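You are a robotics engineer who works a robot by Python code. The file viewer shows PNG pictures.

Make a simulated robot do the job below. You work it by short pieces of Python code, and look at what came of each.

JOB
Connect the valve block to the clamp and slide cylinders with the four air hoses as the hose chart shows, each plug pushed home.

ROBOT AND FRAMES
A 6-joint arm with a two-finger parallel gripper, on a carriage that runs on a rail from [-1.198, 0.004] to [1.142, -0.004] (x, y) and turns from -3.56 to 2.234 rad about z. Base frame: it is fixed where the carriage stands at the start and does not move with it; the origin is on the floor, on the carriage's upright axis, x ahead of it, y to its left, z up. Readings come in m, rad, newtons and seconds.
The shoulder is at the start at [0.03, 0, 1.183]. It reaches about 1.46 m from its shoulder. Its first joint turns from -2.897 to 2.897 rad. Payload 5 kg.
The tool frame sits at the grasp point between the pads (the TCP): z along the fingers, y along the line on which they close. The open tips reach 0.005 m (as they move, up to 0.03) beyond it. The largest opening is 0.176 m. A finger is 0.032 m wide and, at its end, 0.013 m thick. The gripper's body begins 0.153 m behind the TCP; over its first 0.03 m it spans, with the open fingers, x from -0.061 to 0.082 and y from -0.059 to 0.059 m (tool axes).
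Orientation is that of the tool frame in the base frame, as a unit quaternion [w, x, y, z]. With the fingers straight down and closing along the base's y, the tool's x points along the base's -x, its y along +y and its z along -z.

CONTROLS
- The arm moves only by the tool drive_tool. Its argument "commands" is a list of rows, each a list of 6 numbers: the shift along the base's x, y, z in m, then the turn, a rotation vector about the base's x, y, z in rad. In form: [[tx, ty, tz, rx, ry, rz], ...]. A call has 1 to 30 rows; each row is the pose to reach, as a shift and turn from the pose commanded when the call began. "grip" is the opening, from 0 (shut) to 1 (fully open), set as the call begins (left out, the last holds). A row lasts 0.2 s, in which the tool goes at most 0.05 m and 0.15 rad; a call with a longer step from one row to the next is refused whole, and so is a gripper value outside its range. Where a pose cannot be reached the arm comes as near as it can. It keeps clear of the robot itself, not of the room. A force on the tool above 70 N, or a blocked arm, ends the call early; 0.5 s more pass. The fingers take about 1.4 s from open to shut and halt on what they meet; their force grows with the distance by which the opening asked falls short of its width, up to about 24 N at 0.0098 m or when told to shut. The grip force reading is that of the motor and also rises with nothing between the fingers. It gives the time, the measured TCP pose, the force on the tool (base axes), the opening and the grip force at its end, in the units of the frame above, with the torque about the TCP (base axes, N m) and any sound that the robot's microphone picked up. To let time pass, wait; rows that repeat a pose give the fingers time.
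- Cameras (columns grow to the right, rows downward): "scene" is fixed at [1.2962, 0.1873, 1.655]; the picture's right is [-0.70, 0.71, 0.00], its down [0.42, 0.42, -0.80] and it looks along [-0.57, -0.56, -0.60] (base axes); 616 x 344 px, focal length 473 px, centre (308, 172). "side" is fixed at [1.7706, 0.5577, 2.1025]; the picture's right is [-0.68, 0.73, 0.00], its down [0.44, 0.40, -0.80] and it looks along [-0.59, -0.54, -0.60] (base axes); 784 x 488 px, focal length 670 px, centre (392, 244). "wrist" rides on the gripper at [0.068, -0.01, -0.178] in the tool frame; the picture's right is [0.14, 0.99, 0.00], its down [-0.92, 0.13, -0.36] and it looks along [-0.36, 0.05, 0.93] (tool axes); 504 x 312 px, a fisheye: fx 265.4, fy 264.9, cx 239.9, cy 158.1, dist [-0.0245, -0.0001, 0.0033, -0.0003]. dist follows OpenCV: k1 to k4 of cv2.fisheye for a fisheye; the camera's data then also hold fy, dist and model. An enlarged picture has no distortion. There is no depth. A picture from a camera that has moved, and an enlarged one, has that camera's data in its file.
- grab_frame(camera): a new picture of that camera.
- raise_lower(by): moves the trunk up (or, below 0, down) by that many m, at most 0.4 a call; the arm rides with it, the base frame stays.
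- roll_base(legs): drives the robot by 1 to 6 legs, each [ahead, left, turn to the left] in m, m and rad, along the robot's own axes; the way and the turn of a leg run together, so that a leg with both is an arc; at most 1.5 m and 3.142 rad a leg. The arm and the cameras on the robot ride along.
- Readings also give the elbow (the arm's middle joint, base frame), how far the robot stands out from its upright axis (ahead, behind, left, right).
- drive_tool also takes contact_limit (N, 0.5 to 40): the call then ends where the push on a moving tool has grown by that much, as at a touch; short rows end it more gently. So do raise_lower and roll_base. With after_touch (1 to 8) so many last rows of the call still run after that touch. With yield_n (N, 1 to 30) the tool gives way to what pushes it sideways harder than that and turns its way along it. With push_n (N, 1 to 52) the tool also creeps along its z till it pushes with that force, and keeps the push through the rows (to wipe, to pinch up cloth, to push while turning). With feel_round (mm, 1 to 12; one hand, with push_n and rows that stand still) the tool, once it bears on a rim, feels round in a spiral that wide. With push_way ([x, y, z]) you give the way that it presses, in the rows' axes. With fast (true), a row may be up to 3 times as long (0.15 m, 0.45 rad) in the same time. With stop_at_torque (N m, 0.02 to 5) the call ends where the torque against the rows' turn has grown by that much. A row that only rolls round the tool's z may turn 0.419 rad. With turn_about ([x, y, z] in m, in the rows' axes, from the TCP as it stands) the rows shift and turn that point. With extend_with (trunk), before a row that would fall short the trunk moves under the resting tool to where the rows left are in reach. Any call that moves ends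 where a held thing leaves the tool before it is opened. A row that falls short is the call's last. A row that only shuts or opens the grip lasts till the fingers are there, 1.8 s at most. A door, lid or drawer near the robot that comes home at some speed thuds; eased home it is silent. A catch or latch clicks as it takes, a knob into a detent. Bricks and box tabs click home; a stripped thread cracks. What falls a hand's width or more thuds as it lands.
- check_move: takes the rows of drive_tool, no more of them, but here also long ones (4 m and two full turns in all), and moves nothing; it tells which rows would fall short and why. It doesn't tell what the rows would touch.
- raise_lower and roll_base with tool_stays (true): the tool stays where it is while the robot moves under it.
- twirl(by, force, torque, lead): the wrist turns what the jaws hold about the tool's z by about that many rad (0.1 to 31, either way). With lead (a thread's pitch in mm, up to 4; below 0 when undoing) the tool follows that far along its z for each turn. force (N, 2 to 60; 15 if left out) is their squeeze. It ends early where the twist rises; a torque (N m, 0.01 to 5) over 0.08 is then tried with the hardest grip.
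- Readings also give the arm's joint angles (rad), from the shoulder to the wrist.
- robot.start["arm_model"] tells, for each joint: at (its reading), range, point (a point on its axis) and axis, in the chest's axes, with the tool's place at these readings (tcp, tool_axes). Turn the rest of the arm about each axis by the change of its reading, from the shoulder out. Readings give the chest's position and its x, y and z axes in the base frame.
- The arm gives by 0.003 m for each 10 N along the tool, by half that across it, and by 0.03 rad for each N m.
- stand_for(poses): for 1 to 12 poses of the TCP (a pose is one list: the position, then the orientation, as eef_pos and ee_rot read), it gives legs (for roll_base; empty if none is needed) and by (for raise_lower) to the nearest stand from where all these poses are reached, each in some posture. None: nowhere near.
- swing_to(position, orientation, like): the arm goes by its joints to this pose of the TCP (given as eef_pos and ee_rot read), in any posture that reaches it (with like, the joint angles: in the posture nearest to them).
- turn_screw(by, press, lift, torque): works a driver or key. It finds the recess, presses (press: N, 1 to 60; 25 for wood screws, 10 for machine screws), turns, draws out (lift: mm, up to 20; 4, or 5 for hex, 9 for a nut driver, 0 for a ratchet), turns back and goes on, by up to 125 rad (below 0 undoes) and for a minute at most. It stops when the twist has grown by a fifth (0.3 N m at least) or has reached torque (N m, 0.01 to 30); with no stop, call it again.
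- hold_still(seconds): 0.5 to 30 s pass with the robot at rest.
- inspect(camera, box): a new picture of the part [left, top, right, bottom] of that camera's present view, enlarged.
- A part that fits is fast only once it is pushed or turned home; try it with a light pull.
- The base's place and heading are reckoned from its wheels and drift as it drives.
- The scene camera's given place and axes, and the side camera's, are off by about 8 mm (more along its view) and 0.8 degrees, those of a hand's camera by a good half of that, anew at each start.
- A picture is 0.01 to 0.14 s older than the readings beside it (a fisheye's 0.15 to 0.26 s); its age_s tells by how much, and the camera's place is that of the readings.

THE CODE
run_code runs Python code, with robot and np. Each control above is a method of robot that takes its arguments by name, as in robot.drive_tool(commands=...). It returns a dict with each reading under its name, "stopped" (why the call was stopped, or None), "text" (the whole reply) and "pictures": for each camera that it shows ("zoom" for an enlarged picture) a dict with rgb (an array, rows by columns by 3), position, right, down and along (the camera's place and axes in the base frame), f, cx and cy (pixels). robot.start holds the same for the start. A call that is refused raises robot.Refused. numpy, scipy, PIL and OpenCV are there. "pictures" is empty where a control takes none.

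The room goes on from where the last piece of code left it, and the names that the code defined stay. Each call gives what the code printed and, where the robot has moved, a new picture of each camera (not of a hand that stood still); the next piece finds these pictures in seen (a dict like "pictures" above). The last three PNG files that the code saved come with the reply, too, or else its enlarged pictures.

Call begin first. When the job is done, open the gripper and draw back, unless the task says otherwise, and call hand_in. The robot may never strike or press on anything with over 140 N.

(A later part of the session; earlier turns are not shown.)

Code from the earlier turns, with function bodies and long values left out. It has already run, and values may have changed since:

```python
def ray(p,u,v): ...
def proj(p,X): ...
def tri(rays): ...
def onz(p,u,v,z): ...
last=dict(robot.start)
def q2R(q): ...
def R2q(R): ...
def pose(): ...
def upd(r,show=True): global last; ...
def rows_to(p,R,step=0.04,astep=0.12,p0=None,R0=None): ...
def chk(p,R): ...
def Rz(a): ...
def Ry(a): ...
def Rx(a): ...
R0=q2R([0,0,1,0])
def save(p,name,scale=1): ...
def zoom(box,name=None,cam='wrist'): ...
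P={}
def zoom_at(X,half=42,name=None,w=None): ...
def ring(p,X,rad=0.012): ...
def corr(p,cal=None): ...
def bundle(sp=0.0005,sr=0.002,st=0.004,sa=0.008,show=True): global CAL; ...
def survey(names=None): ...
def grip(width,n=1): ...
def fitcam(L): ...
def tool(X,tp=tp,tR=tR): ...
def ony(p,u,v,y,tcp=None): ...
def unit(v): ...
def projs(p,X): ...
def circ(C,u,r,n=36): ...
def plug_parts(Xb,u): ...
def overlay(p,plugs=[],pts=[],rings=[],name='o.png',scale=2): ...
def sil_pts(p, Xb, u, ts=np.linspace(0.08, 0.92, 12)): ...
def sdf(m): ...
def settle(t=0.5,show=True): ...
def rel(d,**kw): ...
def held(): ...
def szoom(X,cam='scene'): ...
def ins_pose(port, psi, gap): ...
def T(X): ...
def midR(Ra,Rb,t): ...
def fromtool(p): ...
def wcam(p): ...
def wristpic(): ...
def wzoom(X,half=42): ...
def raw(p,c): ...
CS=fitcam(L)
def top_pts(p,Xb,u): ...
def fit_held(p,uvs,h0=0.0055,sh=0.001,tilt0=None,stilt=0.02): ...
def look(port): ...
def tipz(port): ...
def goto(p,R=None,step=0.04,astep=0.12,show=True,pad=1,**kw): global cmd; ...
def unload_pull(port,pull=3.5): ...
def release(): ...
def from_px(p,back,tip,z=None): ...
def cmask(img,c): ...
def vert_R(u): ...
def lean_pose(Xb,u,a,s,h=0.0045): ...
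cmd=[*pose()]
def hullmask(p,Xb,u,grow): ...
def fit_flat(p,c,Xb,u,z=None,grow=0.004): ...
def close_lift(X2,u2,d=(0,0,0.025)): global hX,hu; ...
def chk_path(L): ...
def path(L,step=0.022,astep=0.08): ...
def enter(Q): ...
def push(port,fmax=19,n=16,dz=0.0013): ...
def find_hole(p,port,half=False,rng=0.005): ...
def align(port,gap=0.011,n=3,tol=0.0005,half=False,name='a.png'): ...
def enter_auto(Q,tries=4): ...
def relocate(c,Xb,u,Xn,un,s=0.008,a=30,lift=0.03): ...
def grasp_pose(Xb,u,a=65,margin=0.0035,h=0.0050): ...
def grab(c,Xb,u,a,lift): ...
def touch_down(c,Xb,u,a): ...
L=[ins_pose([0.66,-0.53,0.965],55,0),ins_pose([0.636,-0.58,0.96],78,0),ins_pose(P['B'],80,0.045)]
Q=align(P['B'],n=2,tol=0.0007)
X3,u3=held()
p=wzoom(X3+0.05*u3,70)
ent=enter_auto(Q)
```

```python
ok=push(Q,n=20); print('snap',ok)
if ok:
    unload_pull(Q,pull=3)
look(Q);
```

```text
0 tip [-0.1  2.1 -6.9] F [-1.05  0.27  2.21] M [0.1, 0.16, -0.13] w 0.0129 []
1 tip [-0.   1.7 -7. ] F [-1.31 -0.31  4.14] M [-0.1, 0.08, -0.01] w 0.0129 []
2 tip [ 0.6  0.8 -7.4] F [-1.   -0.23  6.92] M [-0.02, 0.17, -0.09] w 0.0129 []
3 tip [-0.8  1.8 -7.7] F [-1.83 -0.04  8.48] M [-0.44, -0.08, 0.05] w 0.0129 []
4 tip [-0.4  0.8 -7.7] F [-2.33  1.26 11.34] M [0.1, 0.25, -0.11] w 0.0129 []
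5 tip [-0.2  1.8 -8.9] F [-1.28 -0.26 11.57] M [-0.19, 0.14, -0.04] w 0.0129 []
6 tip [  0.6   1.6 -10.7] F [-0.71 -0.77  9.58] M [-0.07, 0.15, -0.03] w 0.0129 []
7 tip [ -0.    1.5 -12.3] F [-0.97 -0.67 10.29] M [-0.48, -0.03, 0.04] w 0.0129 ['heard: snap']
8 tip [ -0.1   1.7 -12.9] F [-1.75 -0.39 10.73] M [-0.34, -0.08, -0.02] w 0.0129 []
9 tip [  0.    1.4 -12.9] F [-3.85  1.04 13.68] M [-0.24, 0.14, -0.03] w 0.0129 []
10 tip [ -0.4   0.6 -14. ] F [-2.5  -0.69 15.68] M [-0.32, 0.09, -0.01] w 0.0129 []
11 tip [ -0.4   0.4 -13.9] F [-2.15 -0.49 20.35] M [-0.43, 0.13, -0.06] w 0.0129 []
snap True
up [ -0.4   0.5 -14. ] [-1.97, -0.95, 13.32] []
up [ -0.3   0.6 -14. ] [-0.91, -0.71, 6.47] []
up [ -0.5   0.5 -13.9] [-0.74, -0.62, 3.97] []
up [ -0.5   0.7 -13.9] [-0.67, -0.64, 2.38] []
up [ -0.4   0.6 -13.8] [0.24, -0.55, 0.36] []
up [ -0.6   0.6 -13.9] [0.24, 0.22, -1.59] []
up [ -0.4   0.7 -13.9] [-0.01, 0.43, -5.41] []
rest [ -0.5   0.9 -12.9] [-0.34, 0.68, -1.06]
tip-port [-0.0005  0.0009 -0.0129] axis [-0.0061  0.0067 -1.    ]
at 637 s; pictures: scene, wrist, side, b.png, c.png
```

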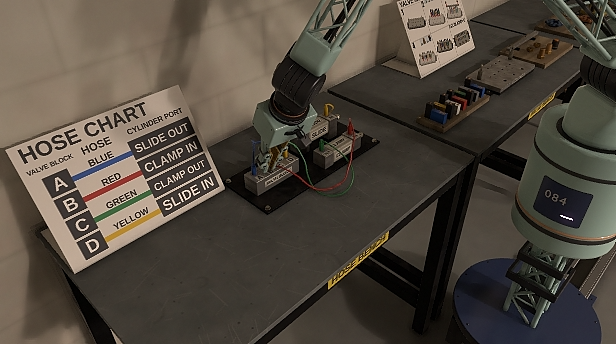

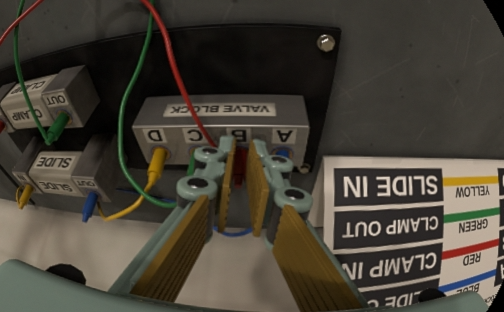

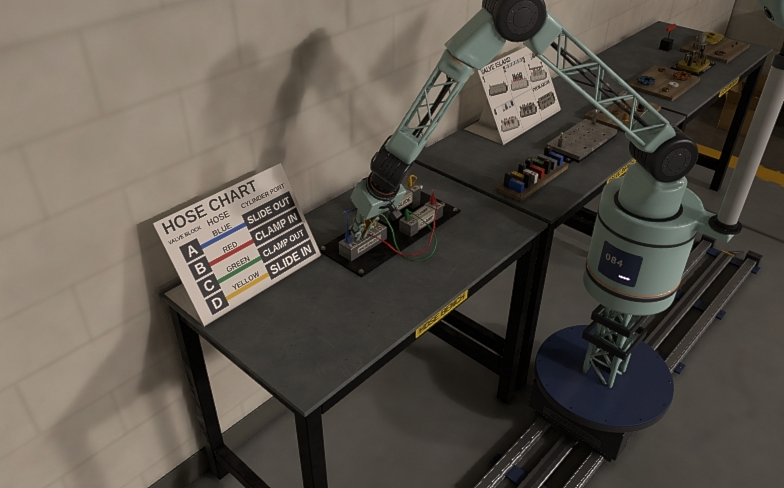

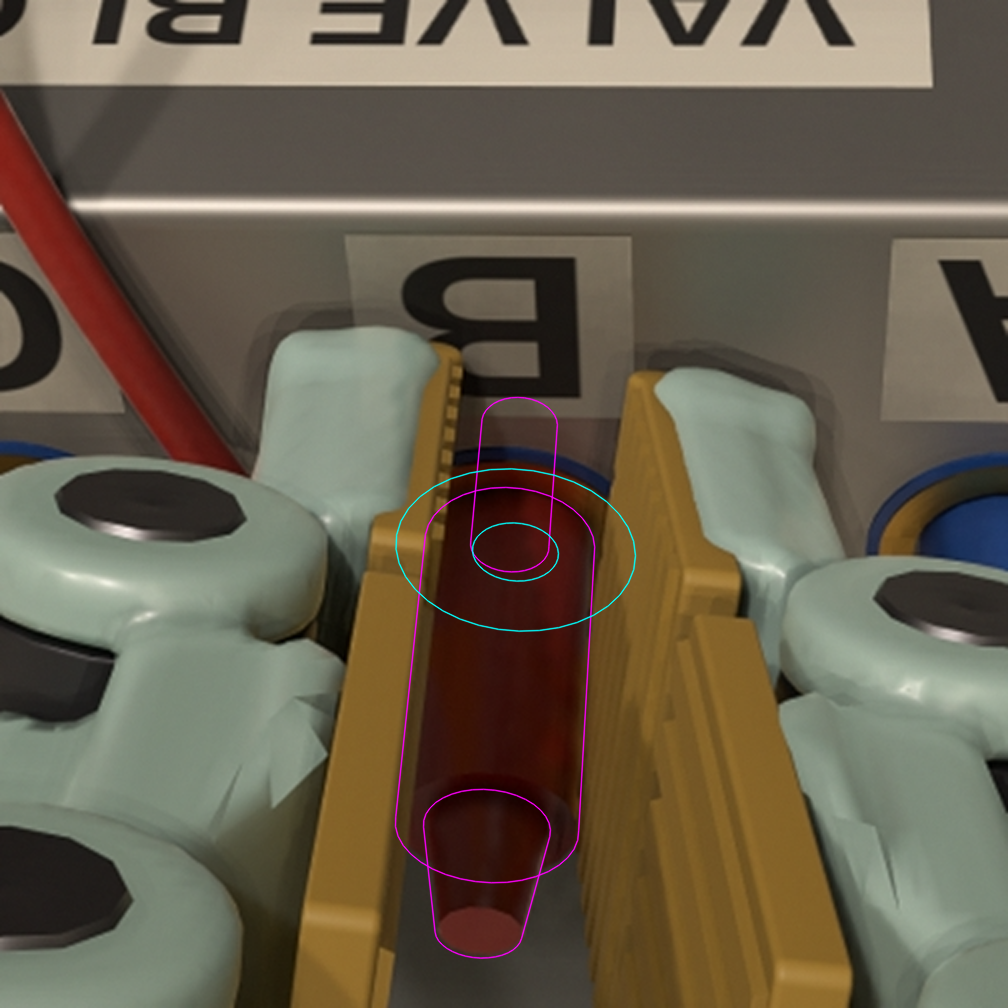

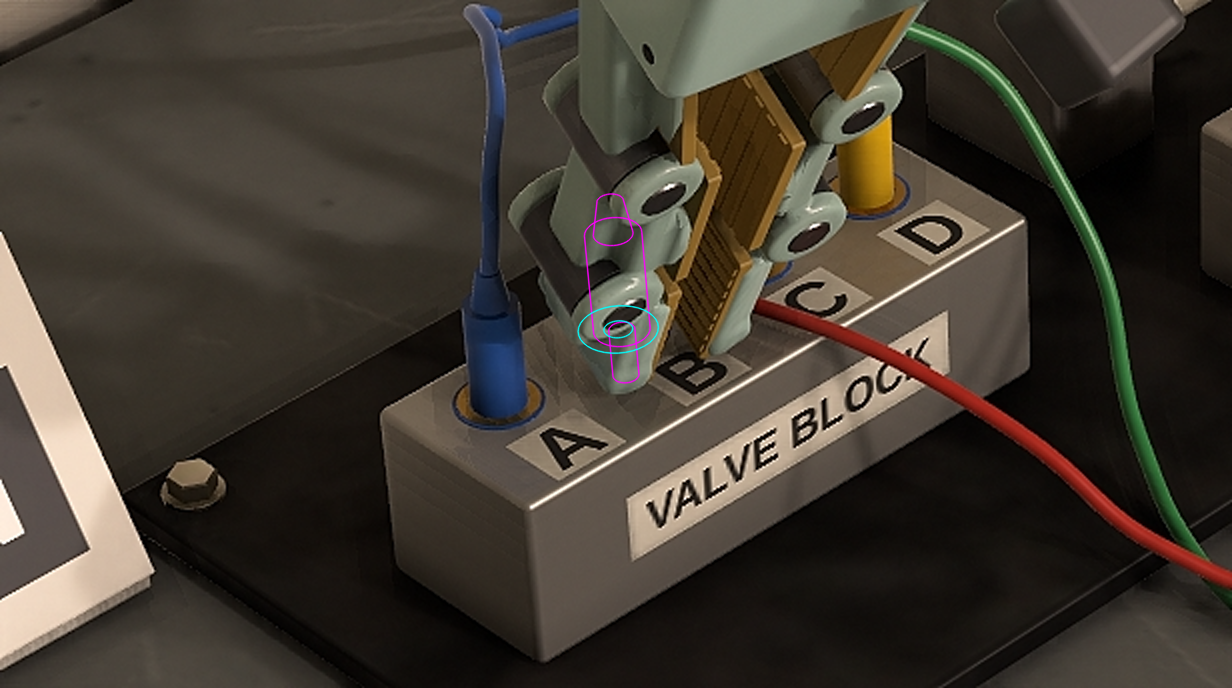

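```python
grip(0.019)
z=cmd[1][:,2]
rel(-z*0.012,step=0.004)
rel(-z*0.05,step=0.008)
rel(-z*0.05,step=0.012); settle(0.5,False)
p=wzoom(np.array([0.615,-0.619,0.915]),80); save(p,'a.png',2)
ps=szoom(np.array([0.615,-0.619,0.915])); save(ps,'c.png',2)
```

```text
t 637.4 pos [0.6375, -0.6, 0.9368] q [0.156, 0.743, 0.623, -0.189] F [0.1, -0.4, 0.0] M [0.01, 0.02, 0.01] w 0.0189 gf 0.1 stop None {}
t 638.5 pos [0.6387, -0.593, 0.9478] q [0.156, 0.743, 0.623, -0.188] F [0.1, -0.1, 0.8] M [0.01, 0.03, 0.01] w 0.0189 gf 0.0 stop None {}
t 640.6 pos [0.6441, -0.5709, 0.9906] q [0.156, 0.743, 0.623, -0.189] F [0.3, 0.6, -0.2] M [0.02, 0.01, 0.02] w 0.0189 gf 0.0 stop None {}
t 641.9 pos [0.6458, -0.5467, 1.0356] q [0.156, 0.743, 0.623, -0.188] F [0.2, 0.5, -0.2] M [0.01, -0.07, 0.04] w 0.0189 gf 0.1 stop None {}
at 642 s; pictures: scene, wrist, side, a.png, c.png
```

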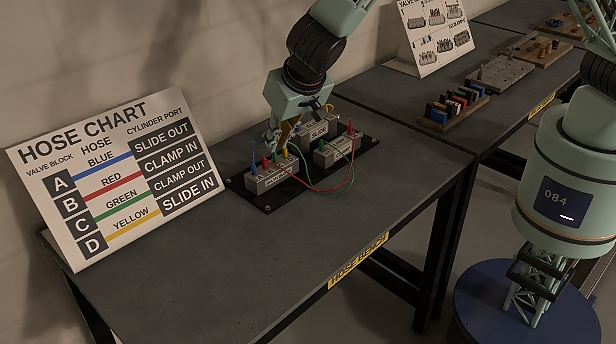

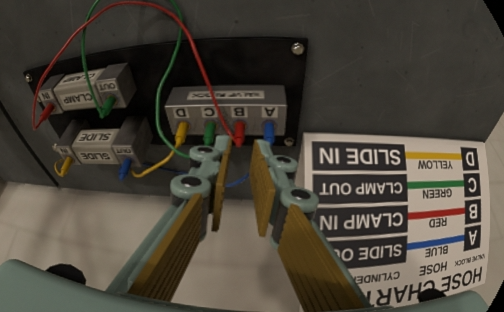

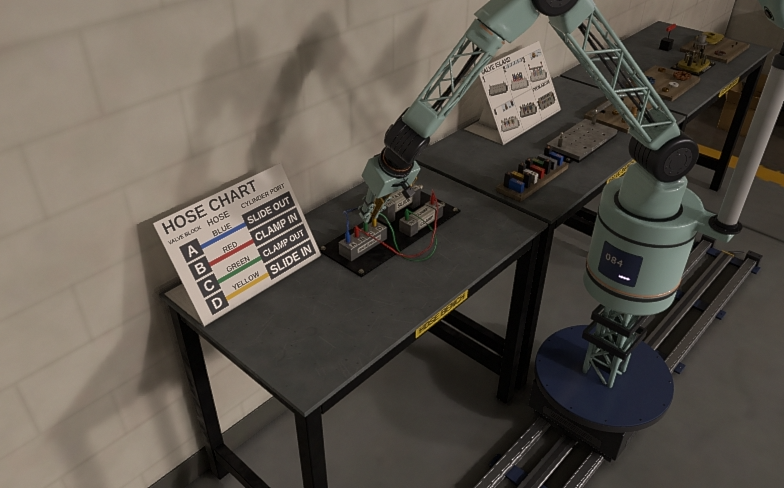

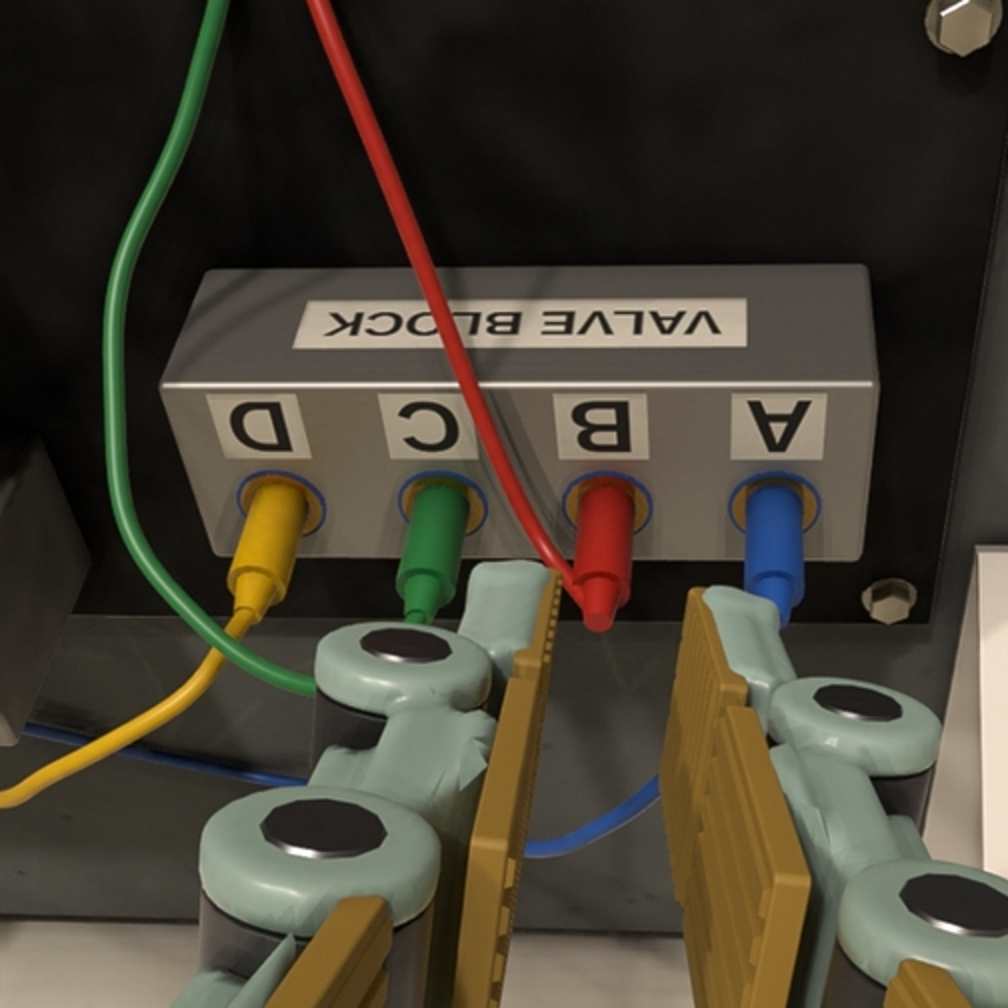

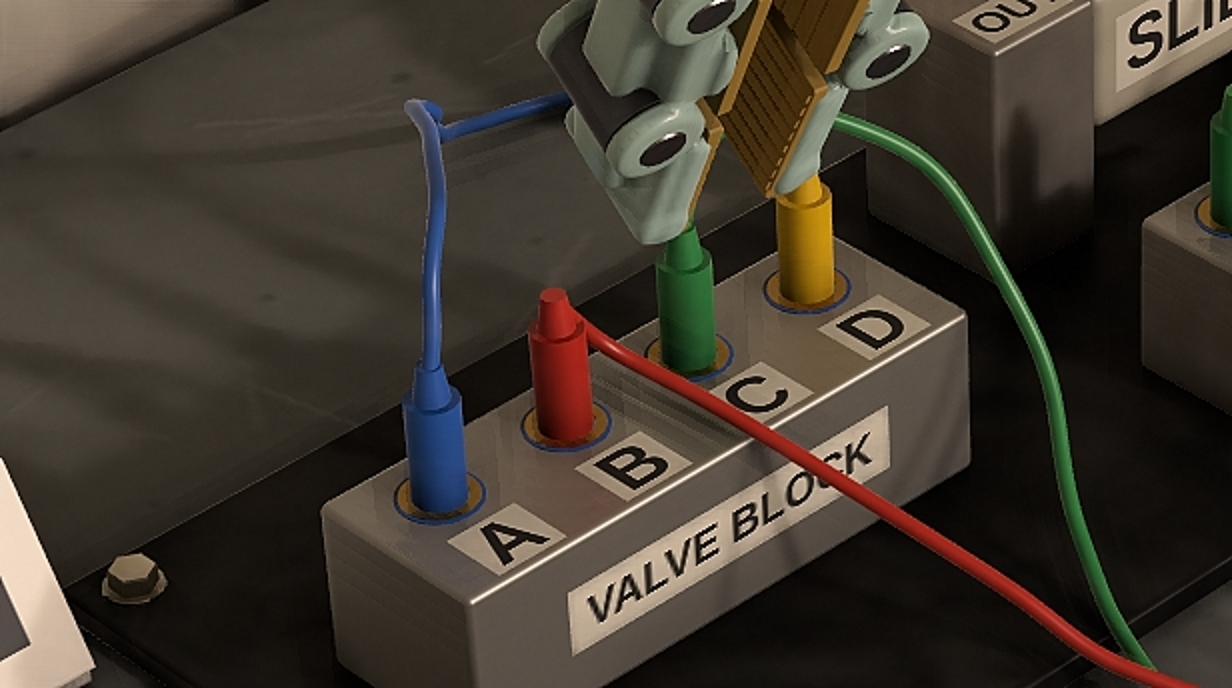

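```python
L=[([0.62,-0.47,1.13],cmd[1].copy()),([0.50,-0.42,1.20],Rz(-90)@R0)]
chk_path(L); print(path(L,step=0.025))
grip(0.176); r=robot.hold_still(seconds=3); print(r['text'])
ps=corr(zoom([225,90,385,215],None,'scene'),CS); save(ps,'a.png',2)
ps2=szoom(np.array([0.40,-0.62,0.93])); save(ps2,'b.png',2)
pw=wzoom(np.array([0.50,-0.62,0.90]),115); save(pw,'c.png',2)
```

```text
6 every row is in reach
t 643.9 pos [0.6197, -0.4709, 1.13] q [0.156, 0.743, 0.623, -0.188] F [-0.6, 0.7, 0.5] M [-0.05, -0.05, -0.01] w 0.0189 gf 0.0 stop None {}
t 645.8 pos [0.5007, -0.4206, 1.1996] q [0.001, 0.706, 0.708, -0.002] F [0.4, 0.5, -0.9] M [0.03, 0.08, -0.03] w 0.0189 gf 0.1 stop None {}
t 646.3 pos [0.5005, -0.4207, 1.1996] q [-0.003, 0.706, 0.708, -0.003] F [-0.4, -0.3, 0.2] M [0.02, -0.01, 0.0] w 0.0189 gf 0.1 stop None {}
True
t 647.8 pos [0.5006, -0.4207, 1.1996] q [-0.003, 0.706, 0.708, -0.003] F [-0.1, -0.2, -1.0] M [0.01, -0.01, 0.0] w 0.1759 gf 0.1 stop None {}
time_s: 650.8
eef_pos: [0.5006, -0.4207, 1.1995]
ee_rot: [-0.003, 0.706, 0.708, -0.003]
ft_force: [-0.2, 0.3, -0.5]
mean force: [0.07, -0.07, -0.18]
moment: [-0.01, -0.01, 0.0]
width: 0.1759
grasp_force: 0.0
joint angles: [0.728, 0.305, 0.0, 1.944, -0.007, 0.899, 0.845]
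elbow: [0.2076, -0.1589, 1.7942]
trunk travel left (down, up): [-0.154, 0.196]
robot x, y, heading: [0.0013, 0.0017, -0.002]
stands out: [1.373, 1.428, 0.352, 0.491]
chest position: [0.0004, 0.001, 1.187]
chest axes: [[1.0, 0.0, 0.0], [0.0, 1.0, 0.0], [0.0, 0.0, 1.0]]
at 651 s; pictures: scene, wrist, side, a.png, b.png, c.png
```

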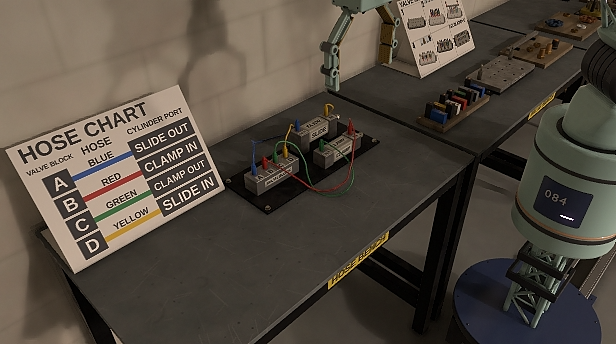

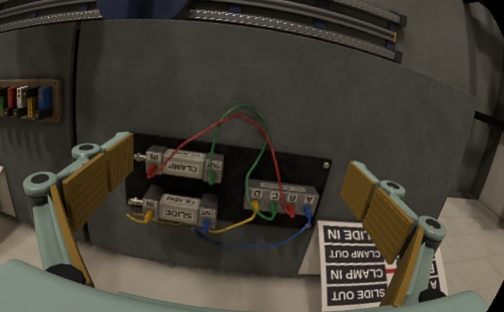

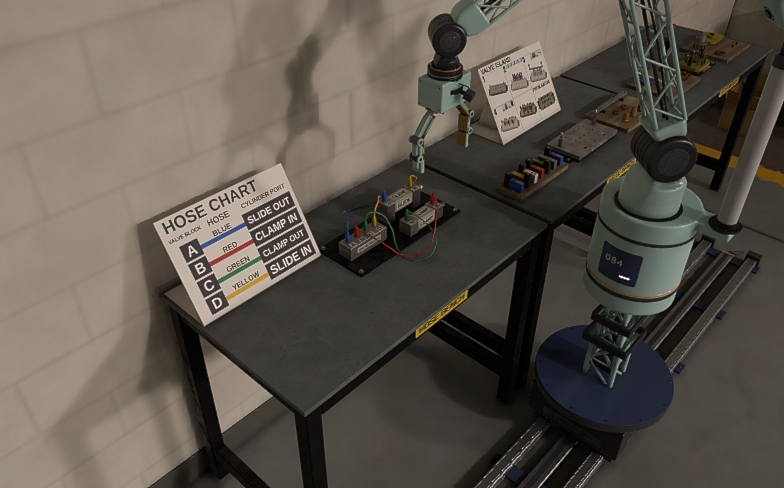

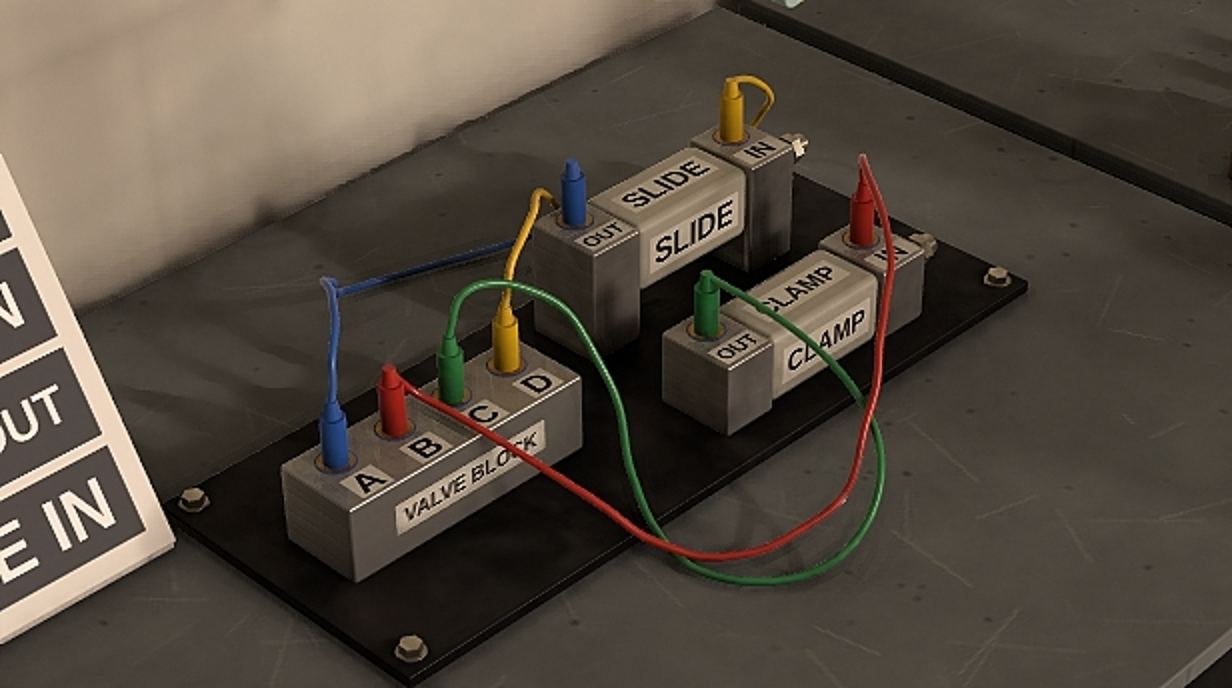

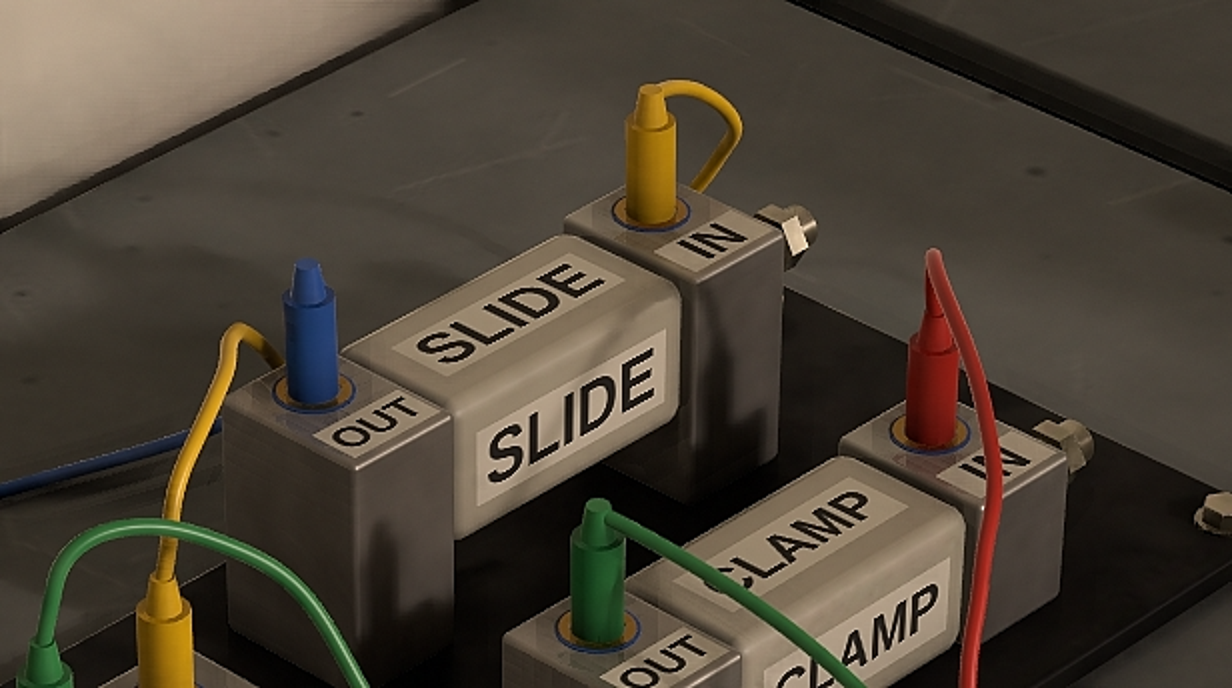

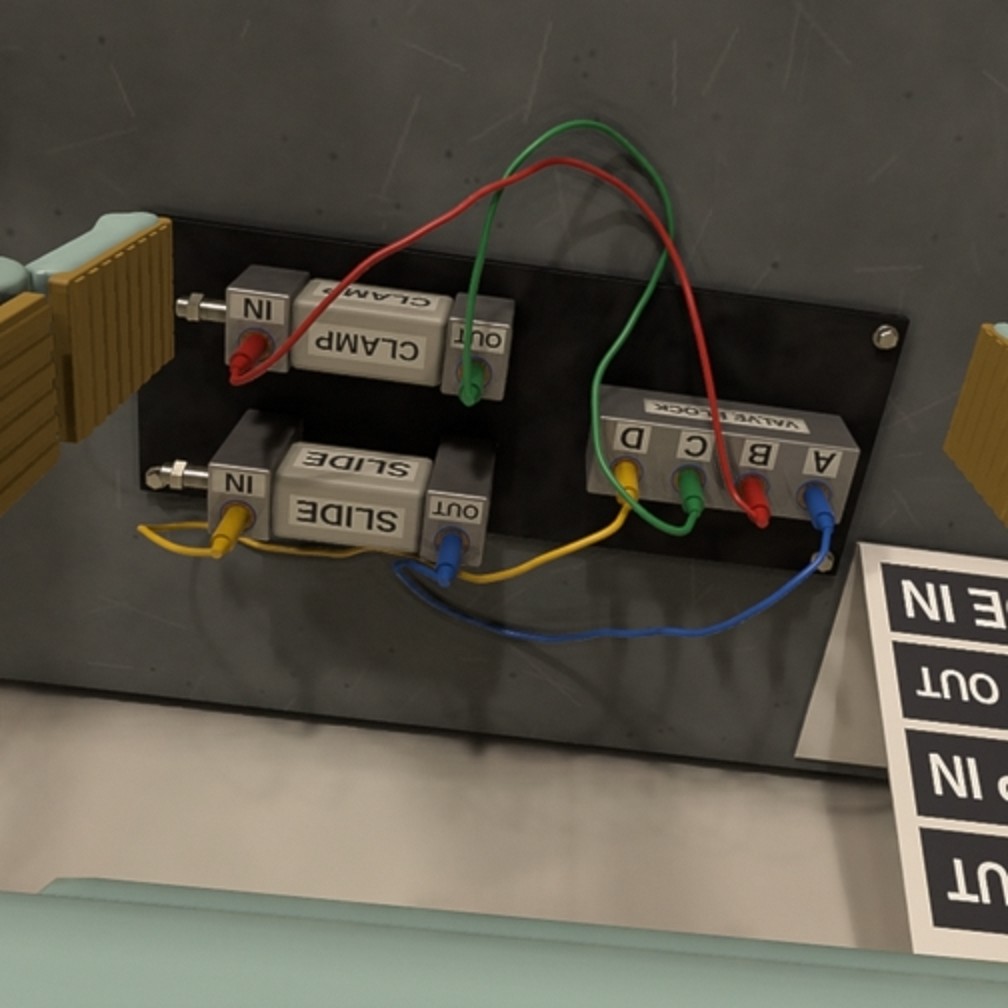

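Request:
hand_in()

```text
Handed in.
```

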